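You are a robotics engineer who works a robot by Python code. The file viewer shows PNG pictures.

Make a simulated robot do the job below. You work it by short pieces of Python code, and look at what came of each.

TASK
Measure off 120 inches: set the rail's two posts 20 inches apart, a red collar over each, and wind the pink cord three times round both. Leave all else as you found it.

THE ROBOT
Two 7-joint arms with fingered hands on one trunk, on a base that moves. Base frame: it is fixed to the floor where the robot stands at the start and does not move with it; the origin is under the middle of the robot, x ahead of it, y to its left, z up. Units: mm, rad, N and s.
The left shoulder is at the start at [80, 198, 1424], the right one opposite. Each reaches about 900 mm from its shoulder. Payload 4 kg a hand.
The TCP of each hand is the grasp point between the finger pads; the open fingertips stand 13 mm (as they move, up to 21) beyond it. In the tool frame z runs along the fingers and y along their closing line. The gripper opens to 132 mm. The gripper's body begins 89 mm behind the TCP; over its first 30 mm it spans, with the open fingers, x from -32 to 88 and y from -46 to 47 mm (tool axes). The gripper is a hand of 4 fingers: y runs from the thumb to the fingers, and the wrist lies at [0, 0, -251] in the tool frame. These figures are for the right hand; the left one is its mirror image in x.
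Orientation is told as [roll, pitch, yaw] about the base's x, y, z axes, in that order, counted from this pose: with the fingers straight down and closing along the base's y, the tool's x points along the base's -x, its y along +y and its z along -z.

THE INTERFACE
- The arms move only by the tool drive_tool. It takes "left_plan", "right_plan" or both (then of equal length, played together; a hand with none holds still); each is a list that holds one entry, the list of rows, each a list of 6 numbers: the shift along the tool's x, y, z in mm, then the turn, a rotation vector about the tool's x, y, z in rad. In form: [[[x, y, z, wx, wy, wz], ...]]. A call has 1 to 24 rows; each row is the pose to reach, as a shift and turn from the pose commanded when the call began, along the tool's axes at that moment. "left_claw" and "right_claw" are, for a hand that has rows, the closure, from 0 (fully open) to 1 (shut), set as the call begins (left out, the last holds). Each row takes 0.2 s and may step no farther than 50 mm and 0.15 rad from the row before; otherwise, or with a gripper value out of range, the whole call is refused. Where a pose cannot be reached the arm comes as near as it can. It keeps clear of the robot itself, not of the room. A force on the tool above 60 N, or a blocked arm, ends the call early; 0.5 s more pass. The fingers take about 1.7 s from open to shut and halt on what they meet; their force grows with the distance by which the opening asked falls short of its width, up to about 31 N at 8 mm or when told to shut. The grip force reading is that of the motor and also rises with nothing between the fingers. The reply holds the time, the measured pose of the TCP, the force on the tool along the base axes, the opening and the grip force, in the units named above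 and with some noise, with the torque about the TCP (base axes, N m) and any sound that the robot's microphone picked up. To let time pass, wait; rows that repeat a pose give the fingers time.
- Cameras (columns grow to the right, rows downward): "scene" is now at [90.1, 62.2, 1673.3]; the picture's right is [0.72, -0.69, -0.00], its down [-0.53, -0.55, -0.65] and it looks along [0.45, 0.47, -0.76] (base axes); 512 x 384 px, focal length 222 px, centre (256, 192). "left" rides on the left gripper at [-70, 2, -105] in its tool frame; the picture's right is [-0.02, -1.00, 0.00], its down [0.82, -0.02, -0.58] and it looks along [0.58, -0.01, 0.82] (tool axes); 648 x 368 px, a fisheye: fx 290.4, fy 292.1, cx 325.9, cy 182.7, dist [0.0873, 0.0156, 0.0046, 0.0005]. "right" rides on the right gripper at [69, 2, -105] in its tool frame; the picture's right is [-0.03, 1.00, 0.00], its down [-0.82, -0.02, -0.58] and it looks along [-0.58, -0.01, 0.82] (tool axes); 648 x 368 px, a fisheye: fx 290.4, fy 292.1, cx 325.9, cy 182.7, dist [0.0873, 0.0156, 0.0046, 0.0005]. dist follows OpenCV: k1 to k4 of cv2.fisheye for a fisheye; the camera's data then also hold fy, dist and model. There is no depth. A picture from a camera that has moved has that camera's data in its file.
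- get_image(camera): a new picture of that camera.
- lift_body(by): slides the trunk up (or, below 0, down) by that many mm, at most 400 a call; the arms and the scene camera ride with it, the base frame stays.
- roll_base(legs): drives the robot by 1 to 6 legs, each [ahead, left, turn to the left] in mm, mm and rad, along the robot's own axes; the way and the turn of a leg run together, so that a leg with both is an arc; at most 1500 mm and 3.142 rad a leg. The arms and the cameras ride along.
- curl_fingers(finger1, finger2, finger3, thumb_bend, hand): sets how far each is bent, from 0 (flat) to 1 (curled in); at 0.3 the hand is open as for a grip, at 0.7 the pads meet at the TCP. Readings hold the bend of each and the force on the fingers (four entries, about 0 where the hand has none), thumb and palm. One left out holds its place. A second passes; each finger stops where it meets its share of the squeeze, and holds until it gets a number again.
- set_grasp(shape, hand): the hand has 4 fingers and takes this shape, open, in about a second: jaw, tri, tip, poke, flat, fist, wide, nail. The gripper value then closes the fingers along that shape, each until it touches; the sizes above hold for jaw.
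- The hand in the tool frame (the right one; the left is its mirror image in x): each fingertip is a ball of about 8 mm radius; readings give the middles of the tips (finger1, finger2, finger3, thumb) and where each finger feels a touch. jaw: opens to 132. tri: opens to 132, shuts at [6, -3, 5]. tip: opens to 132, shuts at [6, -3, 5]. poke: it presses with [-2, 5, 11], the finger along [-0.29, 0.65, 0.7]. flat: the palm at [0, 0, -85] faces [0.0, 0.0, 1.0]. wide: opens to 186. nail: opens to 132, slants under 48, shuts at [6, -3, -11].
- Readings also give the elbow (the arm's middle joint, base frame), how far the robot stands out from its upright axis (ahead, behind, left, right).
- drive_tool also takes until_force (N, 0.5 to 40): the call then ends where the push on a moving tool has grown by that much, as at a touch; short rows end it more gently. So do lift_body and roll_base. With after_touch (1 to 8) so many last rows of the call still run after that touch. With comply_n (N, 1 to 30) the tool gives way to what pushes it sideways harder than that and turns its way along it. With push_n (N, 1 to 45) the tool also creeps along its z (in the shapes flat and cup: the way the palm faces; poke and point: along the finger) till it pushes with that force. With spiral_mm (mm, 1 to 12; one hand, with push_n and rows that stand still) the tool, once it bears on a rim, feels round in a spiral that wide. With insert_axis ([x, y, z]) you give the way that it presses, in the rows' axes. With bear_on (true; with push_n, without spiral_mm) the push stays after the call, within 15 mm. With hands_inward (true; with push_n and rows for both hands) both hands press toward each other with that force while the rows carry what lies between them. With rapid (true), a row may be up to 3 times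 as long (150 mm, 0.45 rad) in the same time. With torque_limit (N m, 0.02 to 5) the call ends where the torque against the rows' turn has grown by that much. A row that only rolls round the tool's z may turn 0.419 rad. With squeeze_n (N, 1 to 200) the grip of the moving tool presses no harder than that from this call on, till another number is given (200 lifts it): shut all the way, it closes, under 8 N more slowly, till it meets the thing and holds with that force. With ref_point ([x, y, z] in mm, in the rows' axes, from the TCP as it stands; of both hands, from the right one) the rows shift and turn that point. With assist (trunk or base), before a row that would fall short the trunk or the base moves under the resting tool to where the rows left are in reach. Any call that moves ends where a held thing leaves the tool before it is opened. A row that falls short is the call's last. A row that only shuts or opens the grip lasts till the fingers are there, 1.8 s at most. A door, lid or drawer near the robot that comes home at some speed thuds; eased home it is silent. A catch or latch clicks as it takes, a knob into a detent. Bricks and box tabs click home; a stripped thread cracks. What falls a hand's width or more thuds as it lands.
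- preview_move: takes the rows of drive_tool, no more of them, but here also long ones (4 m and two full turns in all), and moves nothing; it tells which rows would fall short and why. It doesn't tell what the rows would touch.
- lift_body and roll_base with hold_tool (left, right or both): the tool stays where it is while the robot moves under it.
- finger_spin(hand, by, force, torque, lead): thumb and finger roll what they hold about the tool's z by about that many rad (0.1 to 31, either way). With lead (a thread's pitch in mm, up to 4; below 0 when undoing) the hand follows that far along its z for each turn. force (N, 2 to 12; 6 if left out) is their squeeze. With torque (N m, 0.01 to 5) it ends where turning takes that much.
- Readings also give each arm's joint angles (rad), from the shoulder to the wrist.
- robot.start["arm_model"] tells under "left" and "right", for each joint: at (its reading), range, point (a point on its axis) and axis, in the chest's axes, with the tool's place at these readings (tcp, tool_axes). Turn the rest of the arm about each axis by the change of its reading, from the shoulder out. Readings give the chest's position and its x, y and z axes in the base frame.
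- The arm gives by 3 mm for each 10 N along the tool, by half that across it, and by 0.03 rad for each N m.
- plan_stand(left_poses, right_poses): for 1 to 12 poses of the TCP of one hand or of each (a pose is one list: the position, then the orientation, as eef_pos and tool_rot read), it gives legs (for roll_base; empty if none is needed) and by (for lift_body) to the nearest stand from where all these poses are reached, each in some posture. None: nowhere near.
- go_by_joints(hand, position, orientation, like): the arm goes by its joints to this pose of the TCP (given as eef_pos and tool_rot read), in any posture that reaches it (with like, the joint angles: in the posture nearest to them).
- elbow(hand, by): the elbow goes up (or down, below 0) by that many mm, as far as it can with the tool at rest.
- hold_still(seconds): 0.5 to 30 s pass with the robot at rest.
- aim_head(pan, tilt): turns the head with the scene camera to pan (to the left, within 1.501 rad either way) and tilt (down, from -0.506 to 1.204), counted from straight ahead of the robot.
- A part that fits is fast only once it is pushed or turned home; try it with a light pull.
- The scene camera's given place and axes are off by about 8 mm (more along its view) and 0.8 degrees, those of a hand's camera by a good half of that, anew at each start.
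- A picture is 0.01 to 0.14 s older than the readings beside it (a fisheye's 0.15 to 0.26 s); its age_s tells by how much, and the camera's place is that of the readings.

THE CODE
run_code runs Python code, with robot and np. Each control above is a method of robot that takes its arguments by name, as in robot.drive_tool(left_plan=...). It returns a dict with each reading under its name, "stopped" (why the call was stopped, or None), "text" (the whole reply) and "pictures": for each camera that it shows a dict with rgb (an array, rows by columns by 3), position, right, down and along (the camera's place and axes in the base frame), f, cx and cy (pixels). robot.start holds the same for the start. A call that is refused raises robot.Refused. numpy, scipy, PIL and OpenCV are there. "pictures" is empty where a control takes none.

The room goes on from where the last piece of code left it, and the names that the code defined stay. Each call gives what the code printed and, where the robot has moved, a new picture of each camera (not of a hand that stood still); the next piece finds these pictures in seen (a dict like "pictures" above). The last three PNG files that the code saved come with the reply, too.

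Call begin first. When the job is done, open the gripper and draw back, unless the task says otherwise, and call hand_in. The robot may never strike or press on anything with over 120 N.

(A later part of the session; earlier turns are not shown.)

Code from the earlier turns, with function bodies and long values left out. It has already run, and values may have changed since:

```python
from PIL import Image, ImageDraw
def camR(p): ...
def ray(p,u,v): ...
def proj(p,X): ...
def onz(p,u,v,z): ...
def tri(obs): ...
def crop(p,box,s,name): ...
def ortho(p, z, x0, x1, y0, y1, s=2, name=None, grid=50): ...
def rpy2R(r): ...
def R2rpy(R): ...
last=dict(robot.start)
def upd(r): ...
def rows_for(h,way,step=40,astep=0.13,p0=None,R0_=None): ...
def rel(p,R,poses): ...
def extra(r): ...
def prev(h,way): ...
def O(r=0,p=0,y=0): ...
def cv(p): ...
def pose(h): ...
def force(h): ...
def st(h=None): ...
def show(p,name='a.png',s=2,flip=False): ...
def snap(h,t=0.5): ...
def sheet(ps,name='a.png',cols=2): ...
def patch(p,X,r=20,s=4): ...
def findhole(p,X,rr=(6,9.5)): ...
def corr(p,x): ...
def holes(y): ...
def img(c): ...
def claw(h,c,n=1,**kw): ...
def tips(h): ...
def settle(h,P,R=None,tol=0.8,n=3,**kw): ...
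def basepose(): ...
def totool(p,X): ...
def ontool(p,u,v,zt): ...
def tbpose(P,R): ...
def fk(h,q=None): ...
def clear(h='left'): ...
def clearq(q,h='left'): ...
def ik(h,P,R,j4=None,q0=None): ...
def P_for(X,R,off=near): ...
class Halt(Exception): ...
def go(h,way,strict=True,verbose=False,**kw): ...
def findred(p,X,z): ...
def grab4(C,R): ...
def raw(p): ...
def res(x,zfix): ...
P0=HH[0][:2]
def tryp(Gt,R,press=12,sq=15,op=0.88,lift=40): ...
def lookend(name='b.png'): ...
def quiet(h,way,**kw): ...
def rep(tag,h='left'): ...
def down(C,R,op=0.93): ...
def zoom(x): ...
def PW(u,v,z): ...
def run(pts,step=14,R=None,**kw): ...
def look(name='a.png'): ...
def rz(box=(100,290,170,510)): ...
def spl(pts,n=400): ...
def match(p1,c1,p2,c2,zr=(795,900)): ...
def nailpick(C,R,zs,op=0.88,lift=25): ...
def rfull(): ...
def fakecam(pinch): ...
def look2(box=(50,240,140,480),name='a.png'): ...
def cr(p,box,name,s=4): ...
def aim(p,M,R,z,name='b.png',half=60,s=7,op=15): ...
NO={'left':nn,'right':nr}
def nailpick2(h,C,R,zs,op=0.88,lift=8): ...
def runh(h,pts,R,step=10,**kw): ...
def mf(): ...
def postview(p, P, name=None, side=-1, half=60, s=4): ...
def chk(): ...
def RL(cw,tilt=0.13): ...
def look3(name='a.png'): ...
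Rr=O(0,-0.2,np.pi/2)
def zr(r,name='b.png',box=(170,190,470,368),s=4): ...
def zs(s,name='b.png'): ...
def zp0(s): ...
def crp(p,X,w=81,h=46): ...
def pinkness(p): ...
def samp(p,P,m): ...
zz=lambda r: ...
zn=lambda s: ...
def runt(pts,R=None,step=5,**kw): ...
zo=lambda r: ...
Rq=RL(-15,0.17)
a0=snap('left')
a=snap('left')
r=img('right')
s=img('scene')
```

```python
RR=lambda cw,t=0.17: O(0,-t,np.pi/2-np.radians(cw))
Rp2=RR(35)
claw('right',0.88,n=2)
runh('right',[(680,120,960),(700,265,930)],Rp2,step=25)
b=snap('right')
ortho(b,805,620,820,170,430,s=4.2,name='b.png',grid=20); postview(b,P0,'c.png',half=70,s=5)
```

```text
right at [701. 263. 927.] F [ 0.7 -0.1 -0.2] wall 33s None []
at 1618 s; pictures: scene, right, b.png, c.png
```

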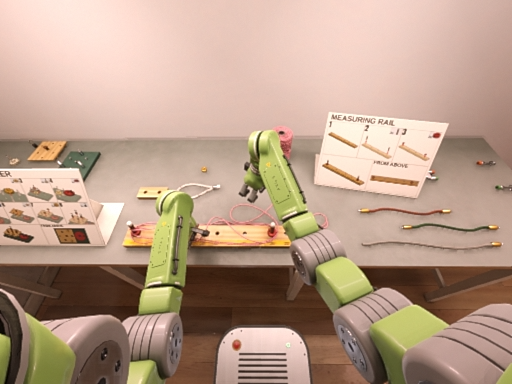

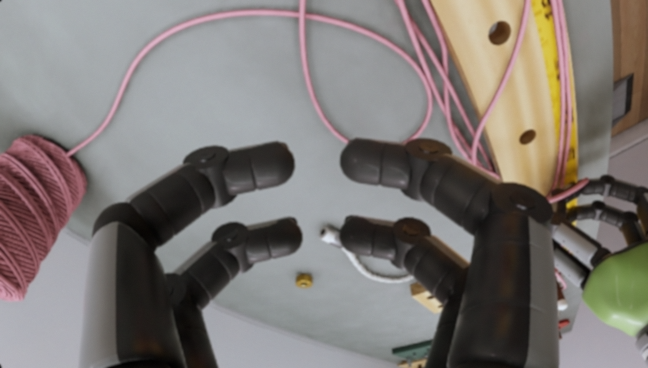

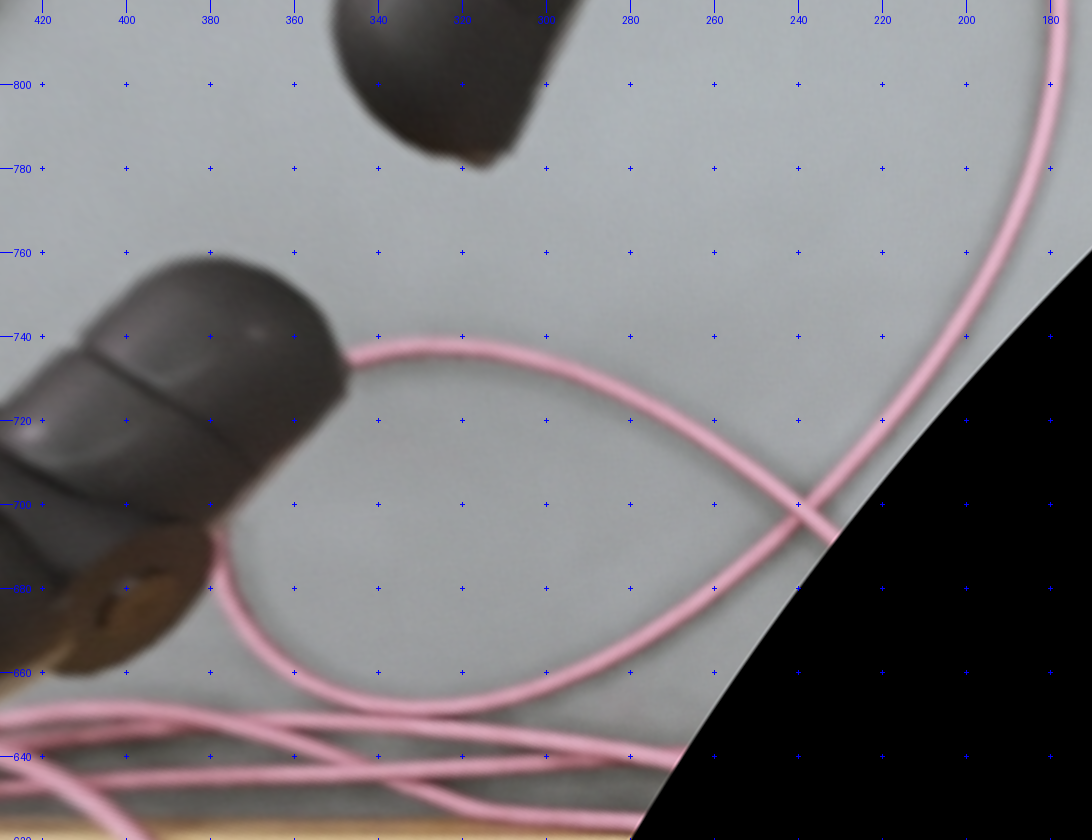

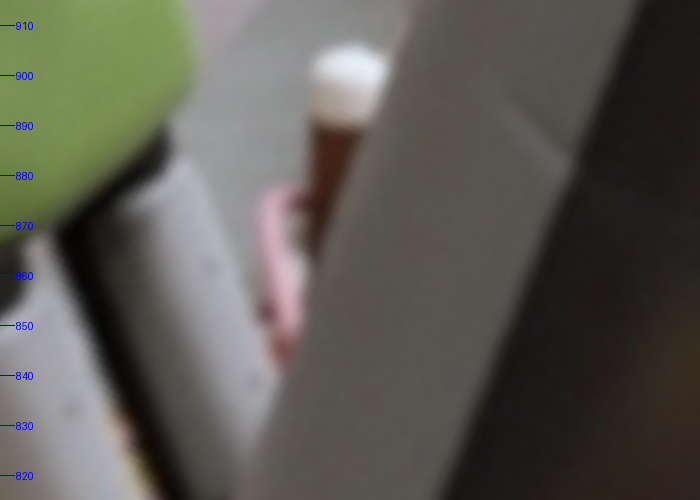

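```python
Rp2=RR(27); M=(724,275)
runh('right',[(724,275,850)],Rp2,step=15,until_force=3)
b=snap('right'); aim(b,M,Rp2,805)
```

```text
right at [724. 279. 852.] F [ 0.2 -0.7  0.4] wall 42s None []
at 1623 s; pictures: scene, right, b.png
```

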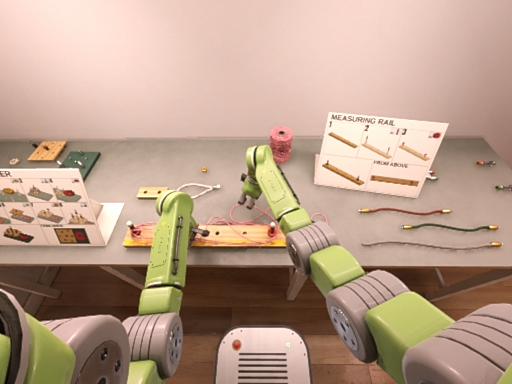

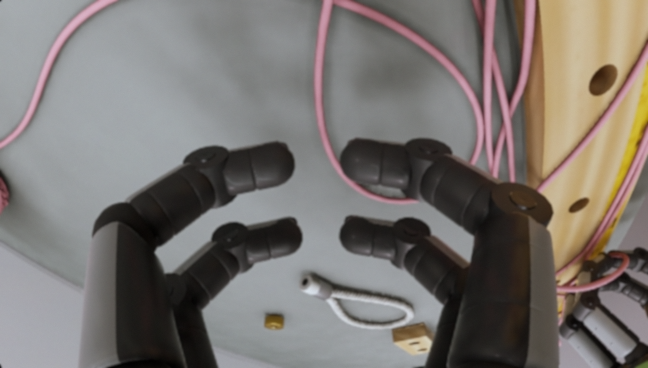

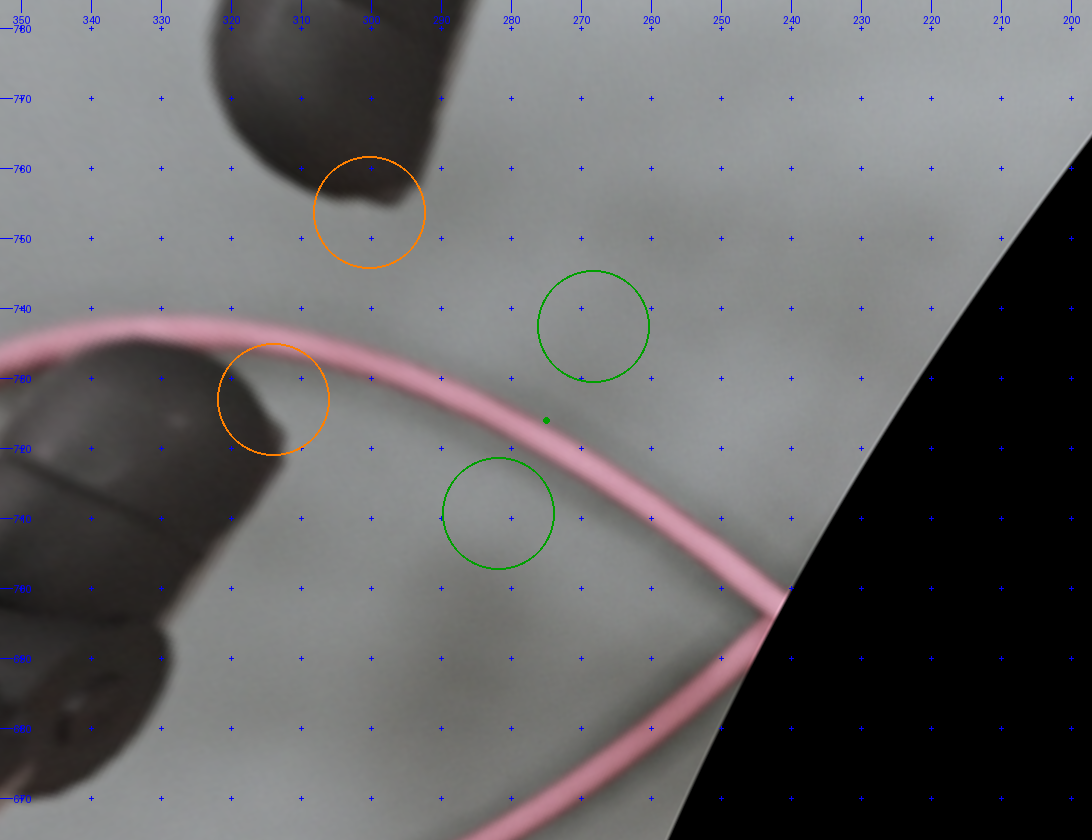

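```python
M=(723,276)
runh('right',[(M[0],M[1],828)],Rp2,step=8,until_force=2.5)
nailpick2('right',M,Rp2,807,lift=15)
```

```text
right at [723. 275. 828.] F [-0.5 -0.  -0.1] wall 46s None []
down tipz [808.8 808.8] y [ 15.8 -15.7] F [-0.8  0.7  1.1] ff [1.1, 0.1, 0.0, 0.0, 0.0, 0.0] gf 0.0 w 14.1
press tipz [808.5 808.4] y [ 15.8 -15.7] F [-0.5  0.7  3. ] ff [1.6, 0.0, 0.0, 0.0, 1.5, 0.1] gf 0.1 w 15.3
shut tipz [809.3 807.3] y [ 7.  -7.6] F [ 0.7 -0.2  5. ] ff [1.9, 0.0, 0.1, 0.0, 2.5, 0.1] gf 5.4 w 0.1
up tipz [816.7 815.6] y [ 5.8 -7.4] F [-0.6  0.8 -0.1] ff [0.0, 0.1, 0.0, 0.1, 0.0, 0.0] gf 11.3 w 0.1
up tipz [830.9 829.9] y [ 5.8 -7.4] F [1.  0.2 0.7] ff [0.1, 0.1, 0.0, 0.0, 0.0, 0.0] gf 11.1 w 0.1
at 1638 s; pictures: scene, right, a.png
```

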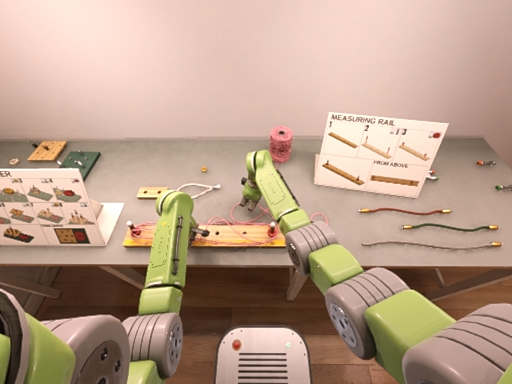

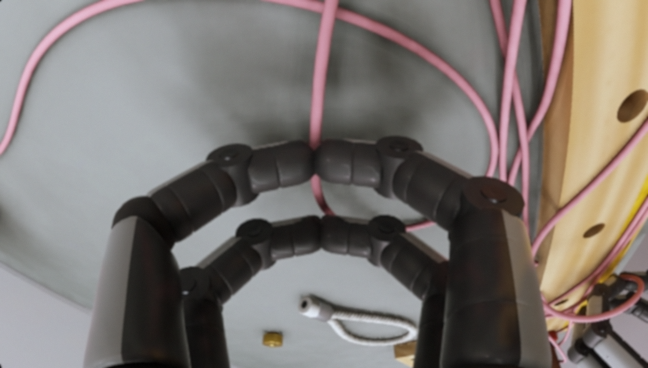

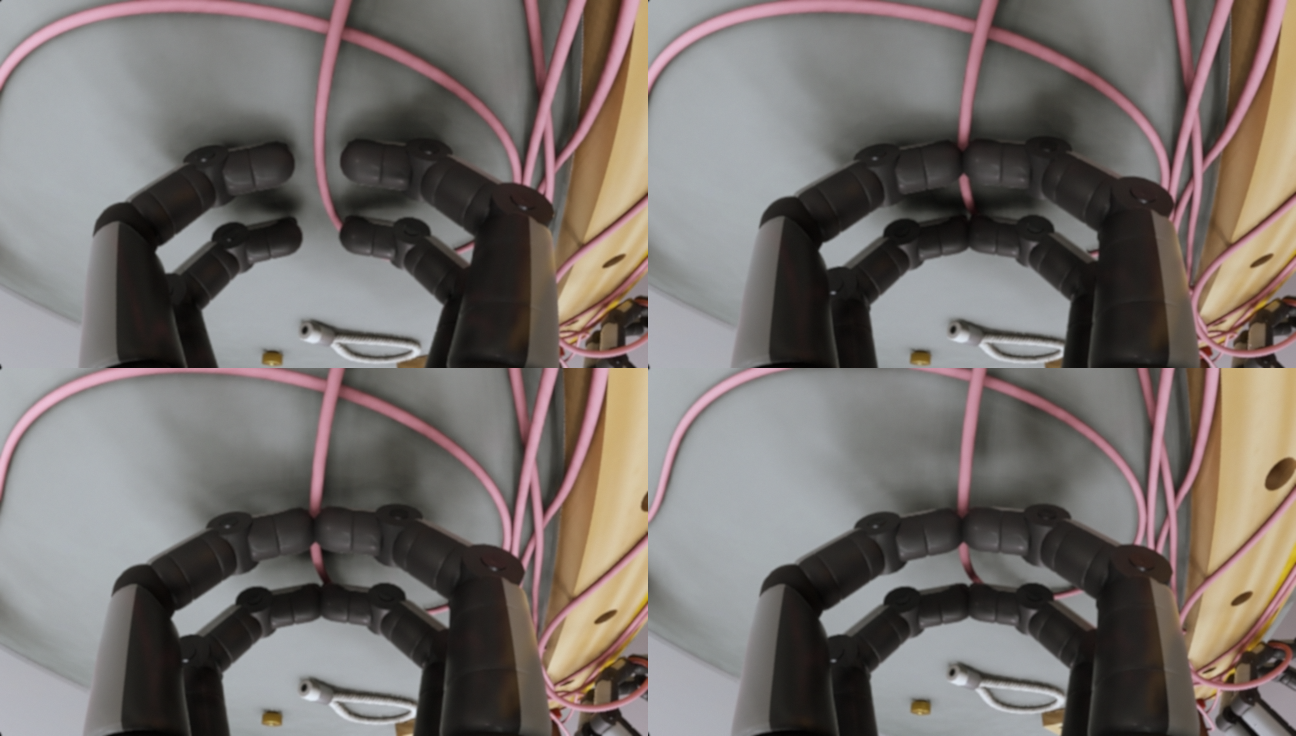

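```python
Rp3=RR(35,0.28)
runh('right',[(752,312,828)],Rp3,step=4,until_force=1.8)
b=snap('right'); l=img('left'); s=img('scene')
zm=lambda s: np.array(Image.fromarray(s['rgb'][190:260,180:303]).resize((648,368),Image.BICUBIC))
sheet([l,b,zm(s),zp0(s)]); print(mf())
```

```text
right at [754. 311. 827.] F [-0.4  0.2  1.3] wall 22s None []
(array([ 0.91, -0.57, -0.2 ]), array([0.53, 0.11, 0.6 ]), [-0.06, -0.15, 0.14], [0.16, -0.36, -0.15])
at 1643 s; pictures: scene, right, a.png
```

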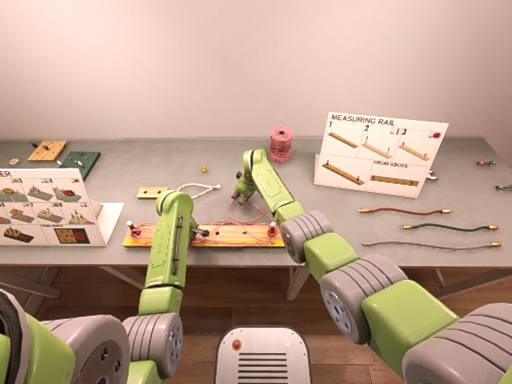

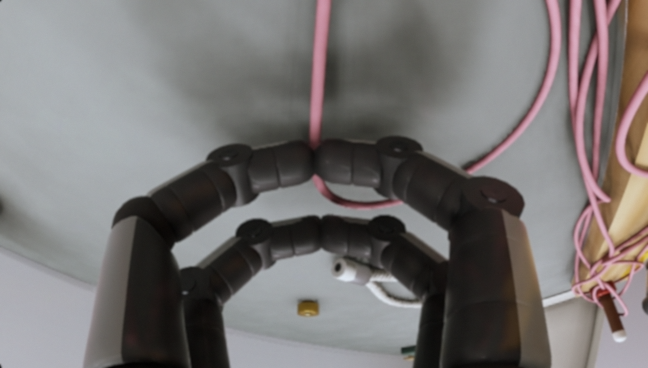

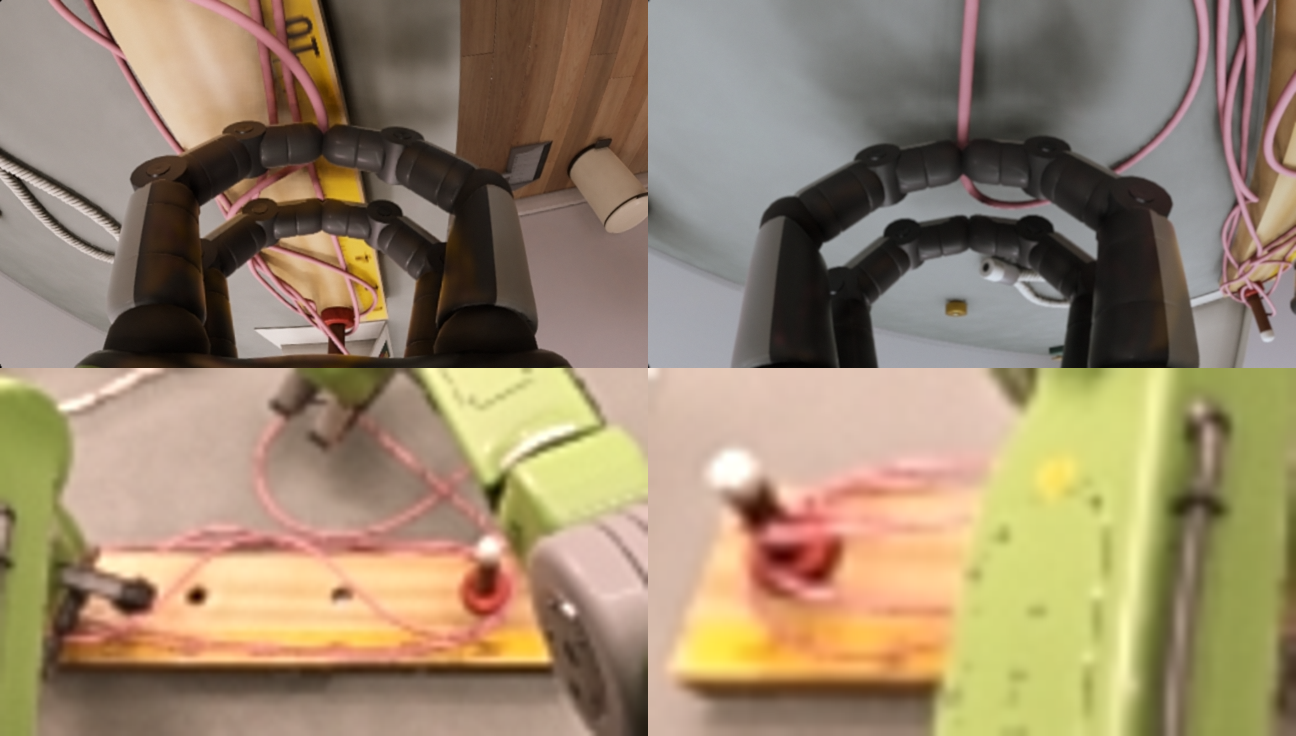

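```python
runh('right',[(768,343,827)],Rp3,step=4,until_force=1.8)
b=snap('right'); l=img('left'); s=img('scene')
sheet([l,b,zm(s),zp0(s)]); print(mf()); postview(b,P0,'c.png',half=70,s=5)
```

```text
right at [758. 321. 828.] F [-0.6  0.2 -0.2] wall 7s None ['right hand out of reach, approached as far as the arm can: row 4 (row 4: joint 5 at its end (1 is at the shoulder); short by 4.0 mm and 0.0 rad)']
Traceback (most recent call last):
  File "code258", line 2, in <module>
    runh('right',[(768,343,827)],Rp3,step=4,until_force=1.8)
    ~~~~^^^^^^^^^^^^^^^^^^^^^^^^^^^^^^^^^^^^^^^^^^^^^^^^^^^^
  File "code134", line 17, in runh
    if (r['stopped'] and 'until_force' not in kw) or 'out of reach' in r['text']: raise Halt(r['stopped'])
                                                                                  ^^^^^^^^^^^^^^^^^^^^^^^^
Halt: None
at 1644 s; pictures: scene, right
```

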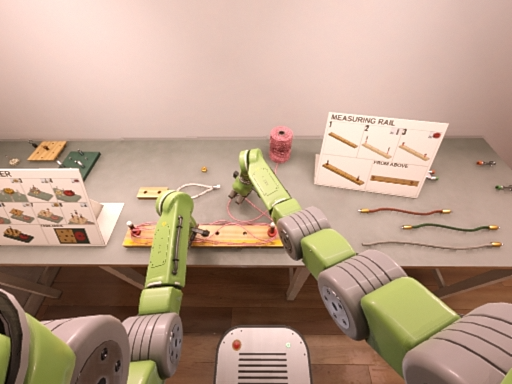

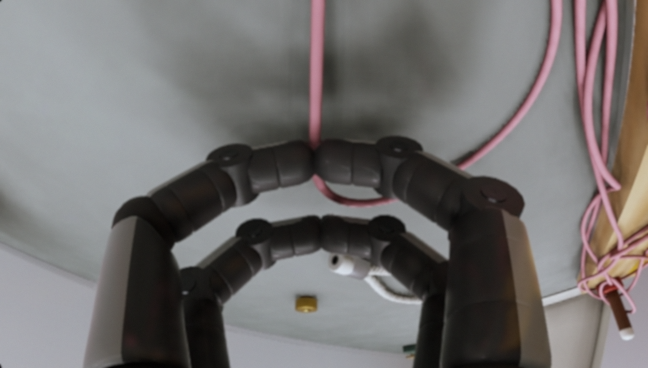

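```python
print(last['right_joint angles'], last['right_elbow'])
print([j['range'] for j in robot.start['arm_model']['right']['joints']] if 'joints' in robot.start['arm_model']['right'] else robot.start['arm_model']['right'].keys())
for X,R_ in [((760,350,827),RR(35,0.17)),((745,365,827),RR(25,0.2)),((765,350,827),RR(45,0.28)),((745,365,827),RR(35,0.28)),((765,350,827),RR(35,0.4))]:
    print(X); 
    try: print(prev('right',[(P_for(X,R_,NO['right']),R_)]))
    except Exception as e: print('err',e)
```

```text
[-0.41, 0.766, 0.093, 0.621, 2.868, 1.466, 0.576] [412.1, 237.6, 1128.8]
dict_keys(['at', 'range', 'point', 'axis', 'slides', 'tcp', 'tool_axes'])
(760, 350, 827)
right hand would fall short: row 1 (row 1: joint 5 at its end (1 is at the shoulder); short by 18.0 mm and 0.07 rad; the last pose is in reach with the trunk moved by -50.0 mm; with assist the robot looks for a place from which the rows are in reach)
right fingertips at the last pose, as now bent (base frame): [[680.0, 484.0, 827.0], [695.0, 516.0, 833.0], [705.0, 511.0, 833.0], [693.0, 478.0, 827.0]]
{'stopped': None, 'text': 'right hand would fall short: row 1 (row 1: joint 5 at its end (1 is at the shoulder); short by 18.0 mm and 0.07 rad; the last pose is in reach with the trunk moved by -50.0 mm; with assist the robot looks for a place from which the rows are in reach)\nright fingertips at the last pose, as now bent (base frame): [[680.0, 484.0, 827.0], [695.0, 516.0, 833.0], [705.0, 511.0, 833.0], [693.0, 478.0, 827.0]]', 'right hand would fall short': 'row 1 (row 1: joint 5 at its end (1 is at the shoulder); short by 18.0 mm and 0.07 rad; the last pose is in reach with the trunk moved by -50.0 mm; with assist the robot looks for a place from which the rows are in reach)', 'right fingertips at the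 last pose, as now bent (base frame)': [[680.0, 484.0, 827.0], [695.0, 516.0, 833.0], [705.0, 511.0, 833.0], [693.0, 478.0, 827.0]], 'pictures': {}}
(745, 365, 827)
right hand would fall short: row 1 (row 1: joint 5 at its end (1 is at the shoulder); short by 24.0 mm and 0.105 rad; the last pose is in reach with the trunk moved by -50.0 mm; with assist the robot looks for a place from which the rows are in reach)
right fingertips at the last pose, as now bent (base frame): [[662.0, 495.0, 827.0], [672.0, 529.0, 834.0], [682.0, 526.0, 834.0], [676.0, 492.0, 827.0]]
{'stopped': None, 'text': 'right hand would fall short: row 1 (row 1: joint 5 at its end (1 is at the shoulder); short by 24.0 mm and 0.105 rad; the last pose is in reach with the trunk moved by -50.0 mm; with assist the robot looks for a place from which the rows are in reach)\nright fingertips at the last pose, as now bent (base frame): [[662.0, 495.0, 827.0], [672.0, 529.0, 834.0], [682.0, 526.0, 834.0], [676.0, 492.0, 827.0]]', 'right hand would fall short': 'row 1 (row 1: joint 5 at its end (1 is at the shoulder); short by 24.0 mm and 0.105 rad; the last pose is in reach with the trunk moved by -50.0 mm; with assist the robot looks for a place from which the rows are in reach)', 'right fingertips at the last pose, as now bent (base frame)': [[662.0, 495.0, 827.0], [672.0, 529.0, 834.0], [682.0, 526.0, 834.0], [676.0, 492.0, 827.0]], 'pictures': {}}
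(765, 350, 827)
right hand would fall short: row 1 (row 1: joint 5 at its end (1 is at the shoulder); short by 15.0 mm and 0.07 rad; another posture of the arm reaches the last pose; with assist the robot looks for a place from which the rows are in reach)
right fingertips at the last pose, as now bent (base frame): [[685.0, 486.0, 827.0], [706.0, 514.0, 837.0], [715.0, 508.0, 837.0], [697.0, 478.0, 827.0]]
{'stopped': None, 'text': 'right hand would fall short: row 1 (row 1: joint 5 at its end (1 is at the shoulder); short by 15.0 mm and 0.07 rad; another posture of the arm reaches the last pose; with assist the robot looks for a place from which the rows are in reach)\nright fingertips at the last pose, as now bent (base frame): [[685.0, 486.0, 827.0], [706.0, 514.0, 837.0], [715.0, 508.0, 837.0], [697.0, 478.0, 827.0]]', 'right hand would fall short': 'row 1 (row 1: joint 5 at its end (1 is at the shoulder); short by 15.0 mm and 0.07 rad; another posture of the arm reaches the last pose; with assist the robot looks for a place from which the rows are in reach)', 'right fingertips at the last pose, as now bent (base frame)': [[685.0, 486.0, 827.0], [706.0, 514.0, 837.0], [715.0, 508.0, 837.0], [697.0, 478.0, 827.0]], 'pictures': {}}
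(745, 365, 827)
right hand would fall short: row 1 (row 1: joint 5 at its end (1 is at the shoulder); short by 23.0 mm and 0.0 rad; another posture of the arm reaches the last pose; with assist the robot looks for a place from which the rows are in reach)
right fingertips at the last pose, as now bent (base frame): [[662.0, 496.0, 827.0], [678.0, 527.0, 837.0], [688.0, 523.0, 837.0], [675.0, 490.0, 827.0]]
{'stopped': None, 'text': 'right hand would fall short: row 1 (row 1: joint 5 at its end (1 is at the shoulder); short by 23.0 mm and 0.0 rad; another posture of the arm reaches the last pose; with assist the robot looks for a place from which the rows are in reach)\nright fingertips at the last pose, as now bent (base frame): [[662.0, 496.0, 827.0], [678.0, 527.0, 837.0], [688.0, 523.0, 837.0], [675.0, 490.0, 827.0]]', 'right hand would fall short': 'row 1 (row 1: joint 5 at its end (1 is at the shoulder); short by 23.0 mm and 0.0 rad; another posture of the arm reaches the last pose; with assist the robot looks for a place from which the rows are in reach)', 'right fingertips at the last pose, as now bent (base frame)': [[662.0, 496.0, 827.0], [678.0, 527.0, 837.0], [688.0, 523.0, 837.0], [675.0, 490.0, 827.0]], 'pictures': {}}
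(765, 350, 827)
right hand would fall short: row 1 (row 1: joint 5 at its end (1 is at the shoulder); short by 30.0 mm and 0.105 rad; another posture of the arm reaches the last pose; with assist the robot looks for a place from which the rows are in reach)
right fingertips at the last pose, as now bent (base frame): [[685.0, 485.0, 827.0], [699.0, 515.0, 841.0], [709.0, 510.0, 841.0], [698.0, 479.0, 827.0]]
{'stopped': None, 'text': 'right hand would fall short: row 1 (row 1: joint 5 at its end (1 is at the shoulder); short by 30.0 mm and 0.105 rad; another posture of the arm reaches the last pose; with assist the robot looks for a place from which the rows are in reach)\nright fingertips at the last pose, as now bent (base frame): [[685.0, 485.0, 827.0], [699.0, 515.0, 841.0], [709.0, 510.0, 841.0], [698.0, 479.0, 827.0]]', 'right hand would fall short': 'row 1 (row 1: joint 5 at its end (1 is at the shoulder); short by 30.0 mm and 0.105 rad; another posture of the arm reaches the last pose; with assist the robot looks for a place from which the rows are in reach)', 'right fingertips at the last pose, as now bent (base frame)': [[685.0, 485.0, 827.0], [699.0, 515.0, 841.0], [709.0, 510.0, 841.0], [698.0, 479.0, 827.0]], 'pictures': {}}
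at 1644 s; pictures: scene
```

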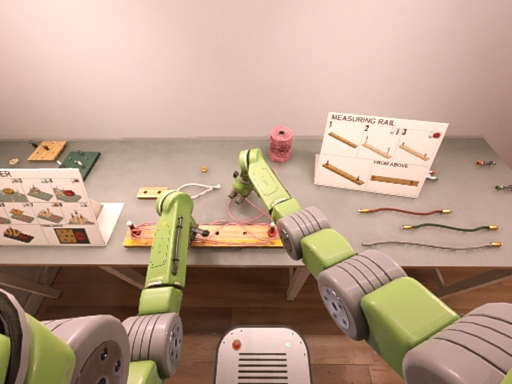

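```python
l=img('left'); b=img('right'); s=img('scene'); sheet([l,b,zm(s),zp0(s)])
def pv(h,X,R_):
    p,R=pose(h); r=robot.preview_move(**{h+'_plan':[rel(p,R,[(P_for(X,R_,NO[h]),R_)])]}); return r['text'].split('\n')[0][:140]
for X,cw,t in [((790,325,827),50,0.2),((790,325,827),65,0.2),((775,345,827),60,0.17),((775,345,827),50,0.1),((800,310,827),60,0.28),((765,355,827),70,0.2)]:
    print(X,cw,t,pv('right',X,RR(cw,t)))
```

```text
(790, 325, 827) 50 0.2 right hand would fall short: row 1 (row 1: joint 5 at its end (1 is at the shoulder); short by 29.0 mm and 0.209 rad; the last pose is in re
(790, 325, 827) 65 0.2 right hand would fall short: row 1 (row 1: joint 5 at its end (1 is at the shoulder); short by 21.0 mm and 0.244 rad; the last pose is in re
(775, 345, 827) 60 0.17 right hand would fall short: row 1 (row 1: joint 5 at its end (1 is at the shoulder); short by 16.0 mm and 0.227 rad; the last pose is in re
(775, 345, 827) 50 0.1 right hand would fall short: row 1 (row 1: joint 5 at its end (1 is at the shoulder); short by 21.0 mm and 0.209 rad; the last pose is in re
(800, 310, 827) 60 0.28 right hand would fall short: row 1 (row 1: joint 5 at its end (1 is at the shoulder); short by 18.0 mm and 0.14 rad; the last pose is in rea
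(765, 355, 827) 70 0.2 right hand would fall short: row 1 (row 1: the arm is stretched; short by 10.0 mm and 0.175 rad; the last pose is in reach with the trunk mo
at 1644 s; pictures: scene, a.png
```

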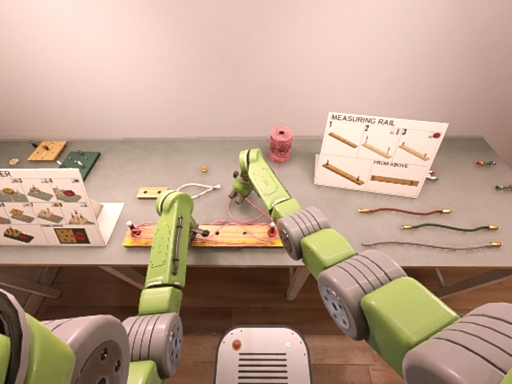

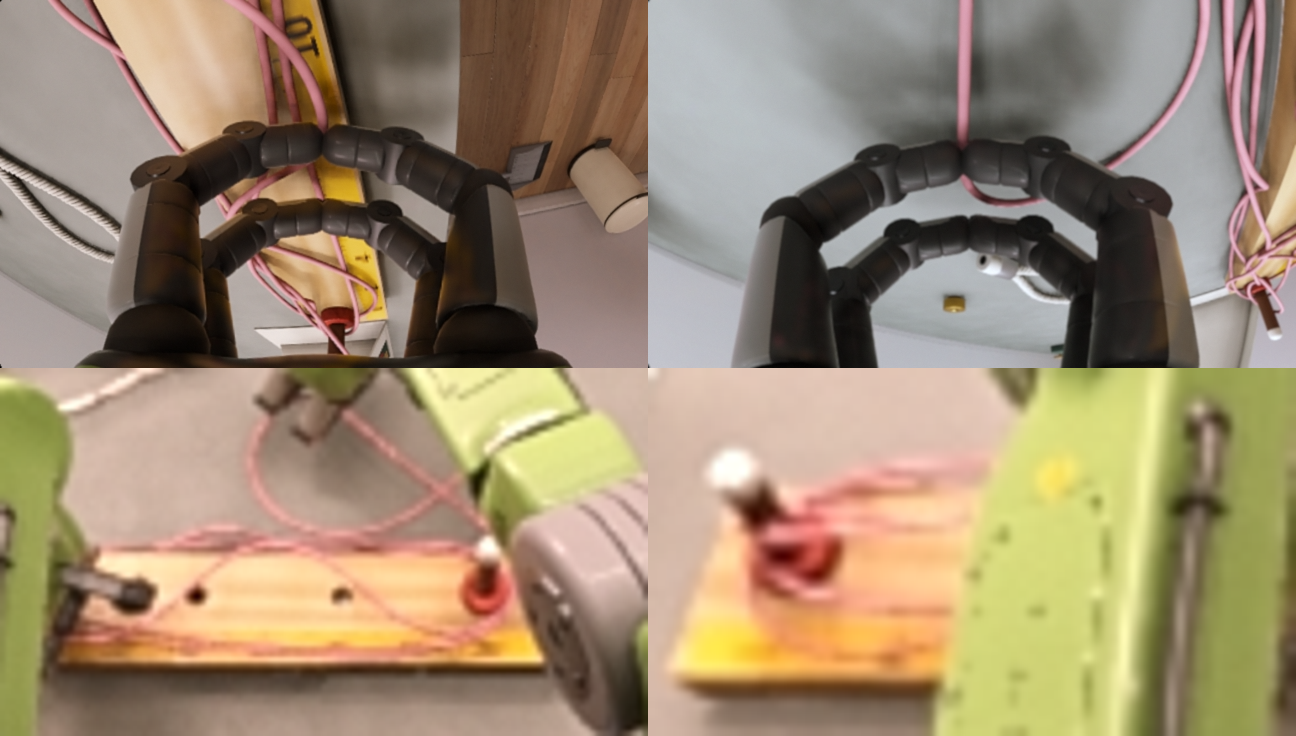

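```python
for X,cw,t in [((700,400,827),35,0.28),((700,400,827),20,0.25),((690,405,827),30,0.2),((685,410,827),25,0.22),((710,385,827),35,0.25),((695,400,835),40,0.28)]:
    print(X,cw,t,pv('right',X,RR(cw,t)))
```

```text
(700, 400, 827) 35 0.28 every row is in reach
(700, 400, 827) 20 0.25 every row is in reach
(690, 405, 827) 30 0.2 every row is in reach
(685, 410, 827) 25 0.22 every row is in reach
(710, 385, 827) 35 0.25 every row is in reach
(695, 400, 835) 40 0.28 every row is in reach
at 1644 s; pictures: scene
```

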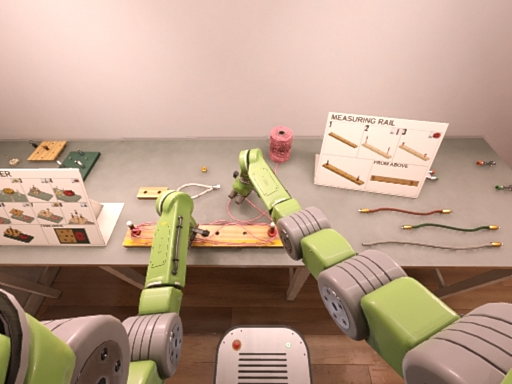

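```python
Rp3=RR(25,0.26)
runh('right',[(735,350,832),(710,387,832)],Rp3,step=4,until_force=1.8)
b=snap('right'); l=img('left'); s=img('scene')
sheet([l,b,zm(s),zp0(s)]); print(mf())
```

```text
right at [712. 386. 832.] F [ 1.4  0.8 -0.1] wall 56s None []
(array([-0.07,  0.72, -0.2 ]), array([0.33, 0.14, 0.5 ]), [-0.13, -0.15, 0.14], [-0.04, 0.05, 0.04])
at 1651 s; pictures: scene, right, a.png
```

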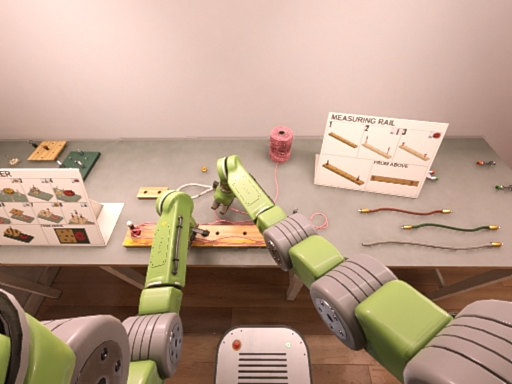

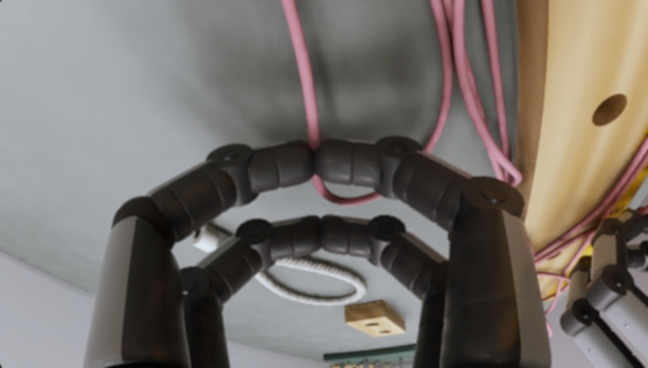

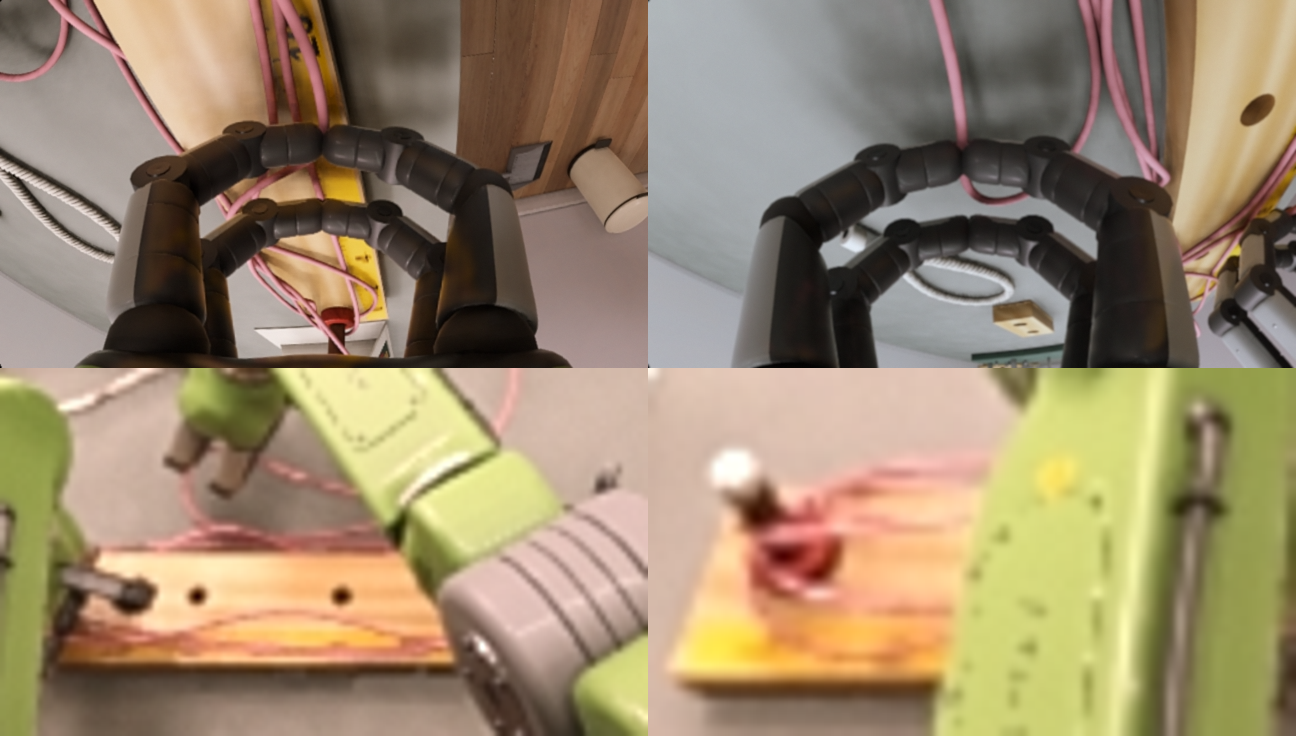

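```python
runh('right',[(706,395,830)],Rp3,step=3,until_force=1.8)
runh('left',[(558,500,838)],RL(15,0.17),step=2,until_force=2)
a1=snap('left')
claw('left',0.82,n=4)
a2=snap('left')
p,R=pose('left'); quiet('left',[(p+[0,0,35],None)],step=5,until_force=2.5); rep('up','left')
a3=snap('left',t=1.5); s=img('scene')
sheet([a1,a2,a3,zm(s)])
```

```text
right at [706. 396. 830.] F [-0.4 -0.6 -0.7] wall 9s None []
left at [559. 501. 839.] F [ 0.3 -0.6  1.2] wall 10s stopped in row 5 (left hand): the force on the tool changed by as much as was asked; the commanded pose now lies on the row's line, as far along as the tool got []
up tipz [873.9 872.7] y [ 20.1 -20.1] F [ 0.8  0.1 -0.8] ff [0.0, 0.0, 0.0, 0.0, 0.0, 0.1] gf 0.1 w 23.6
at 1661 s; pictures: scene, right, left, a.png
```

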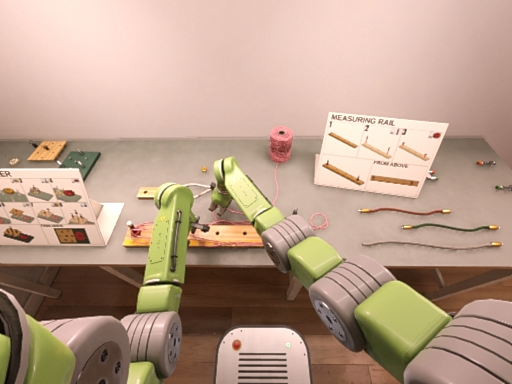

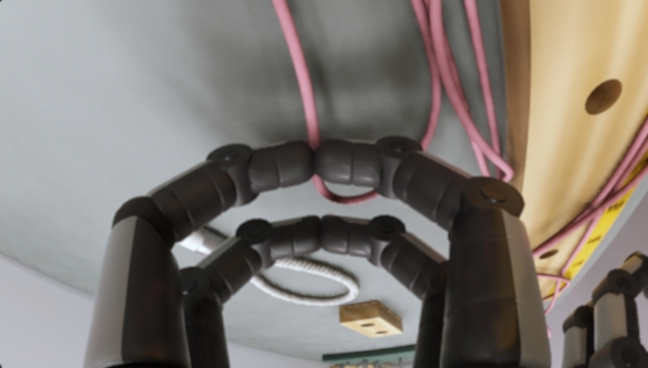

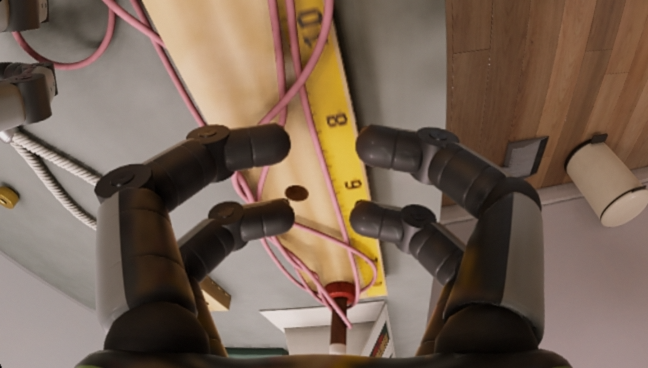

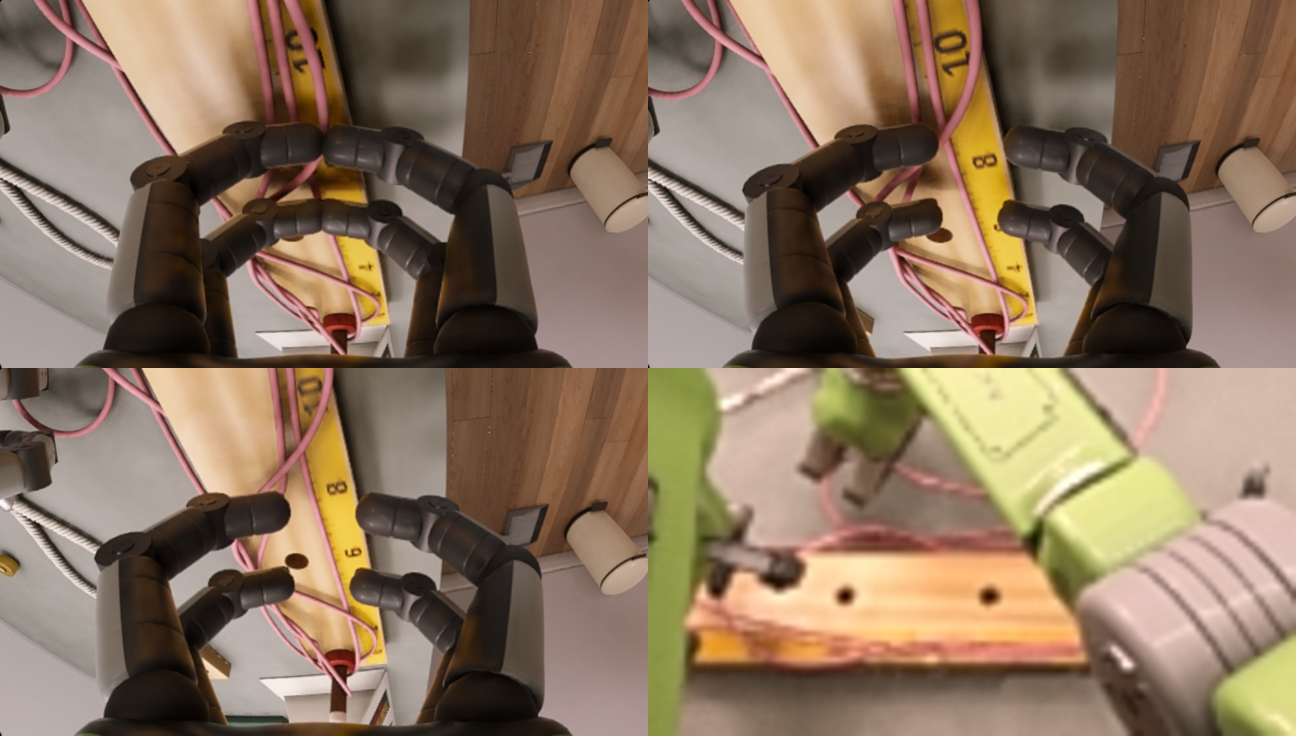

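```python
runh('left',[(575,520,935)],RL(15,0.1),step=12)
runh('right',[(735,358,830),(735,358,819)],RR(30,0.24),step=4,until_force=2)
claw('right',0.8,n=4)
p,R=pose('right'); quiet('right',[(p+[0,0,35],None)],step=5,until_force=2.5); rep('up','right')
b=snap('right'); s=img('scene')
sheet([b,zm(s)])
```

```text
left at [573. 518. 935.] F [-0.4  0.2  0.2] wall 6s None []
right at [737. 357. 819.] F [ 0.1 -0.1 -0.1] wall 15s None []
up tipz [855.5 854.4] y [ 22.1 -21.4] F [0.6 0.1 0.6] ff [0.0, 0.0, 0.0, 0.0, 0.1, 0.1] gf 0.1 w 26.3
at 1670 s; pictures: scene, right, left, a.png
```

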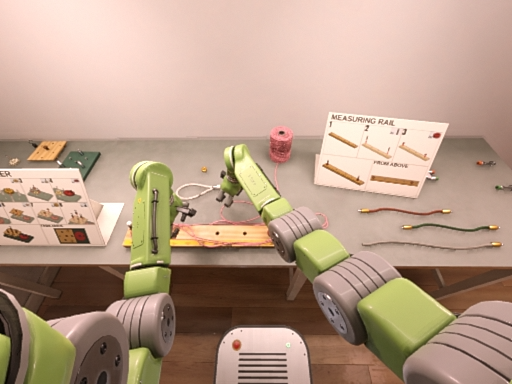

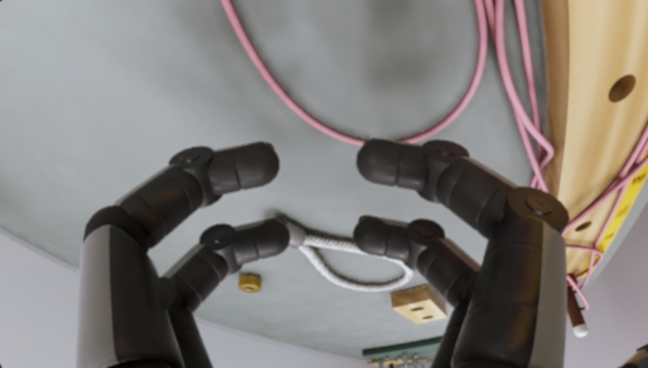

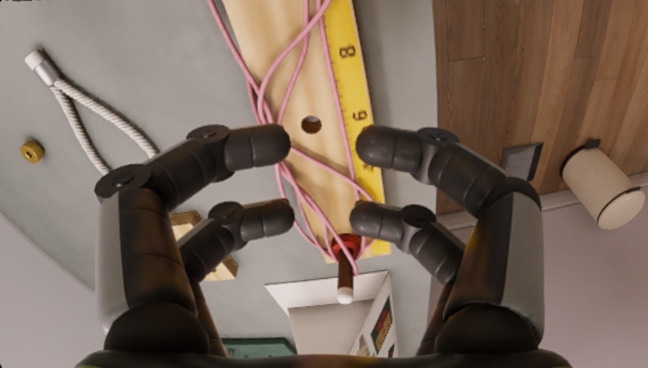

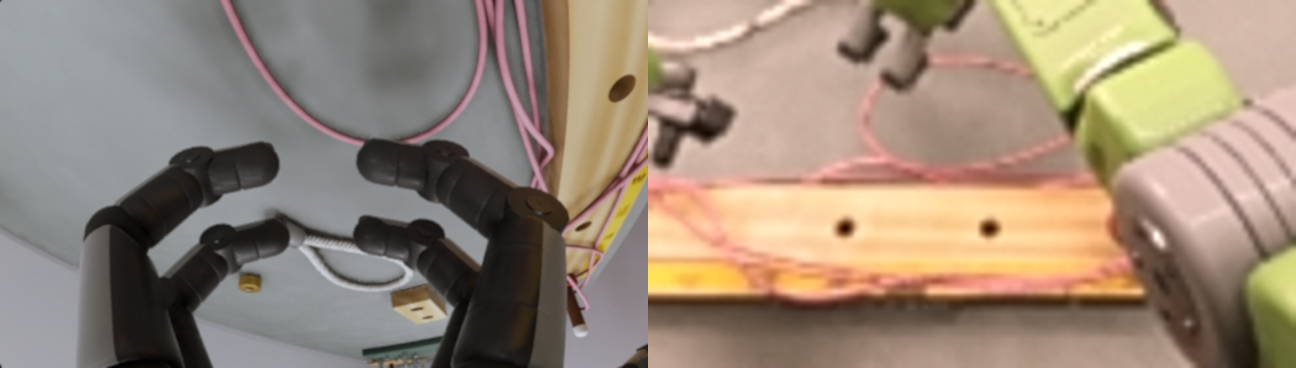

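```python
runh('right',[(725,340,950)],RR(25,0.22),step=20)
runh('right',[(660,150,980),(560,-60,1000)],Rr,step=30)
claw('left',0.2,n=2)
runh('left',[(590,600,985)],RL(90,0.0),step=25)
a1=snap('left')
runh('left',[(590,330,985)],RL(90,0.0),step=25)
a2=snap('left')
ortho(a1,826,520,700,440,790,s=4,name='b.png',grid=20)
ortho(a2,826,520,700,140,490,s=4,name='c.png',grid=20)
Image.fromarray(np.vstack([np.array(Image.open('b.png')),np.array(Image.open('c.png'))])).save('b.png')
sheet([a1,a2],name='c.png')
```

```text
right at [722. 339. 948.] F [0.1 0.2 0.2] wall 1s None []
right at [ 561.  -61. 1001.] F [ 0.4 -0.3 -0.1] wall 3s None []
left at [590. 604. 967.] F [-0.1  0.7  0.3] wall 4s None []
left at [588. 329. 971.] F [ 0.2 -0.1 -0.1] wall 6s None []
at 1685 s; pictures: scene, right, left, b.png, c.png
```

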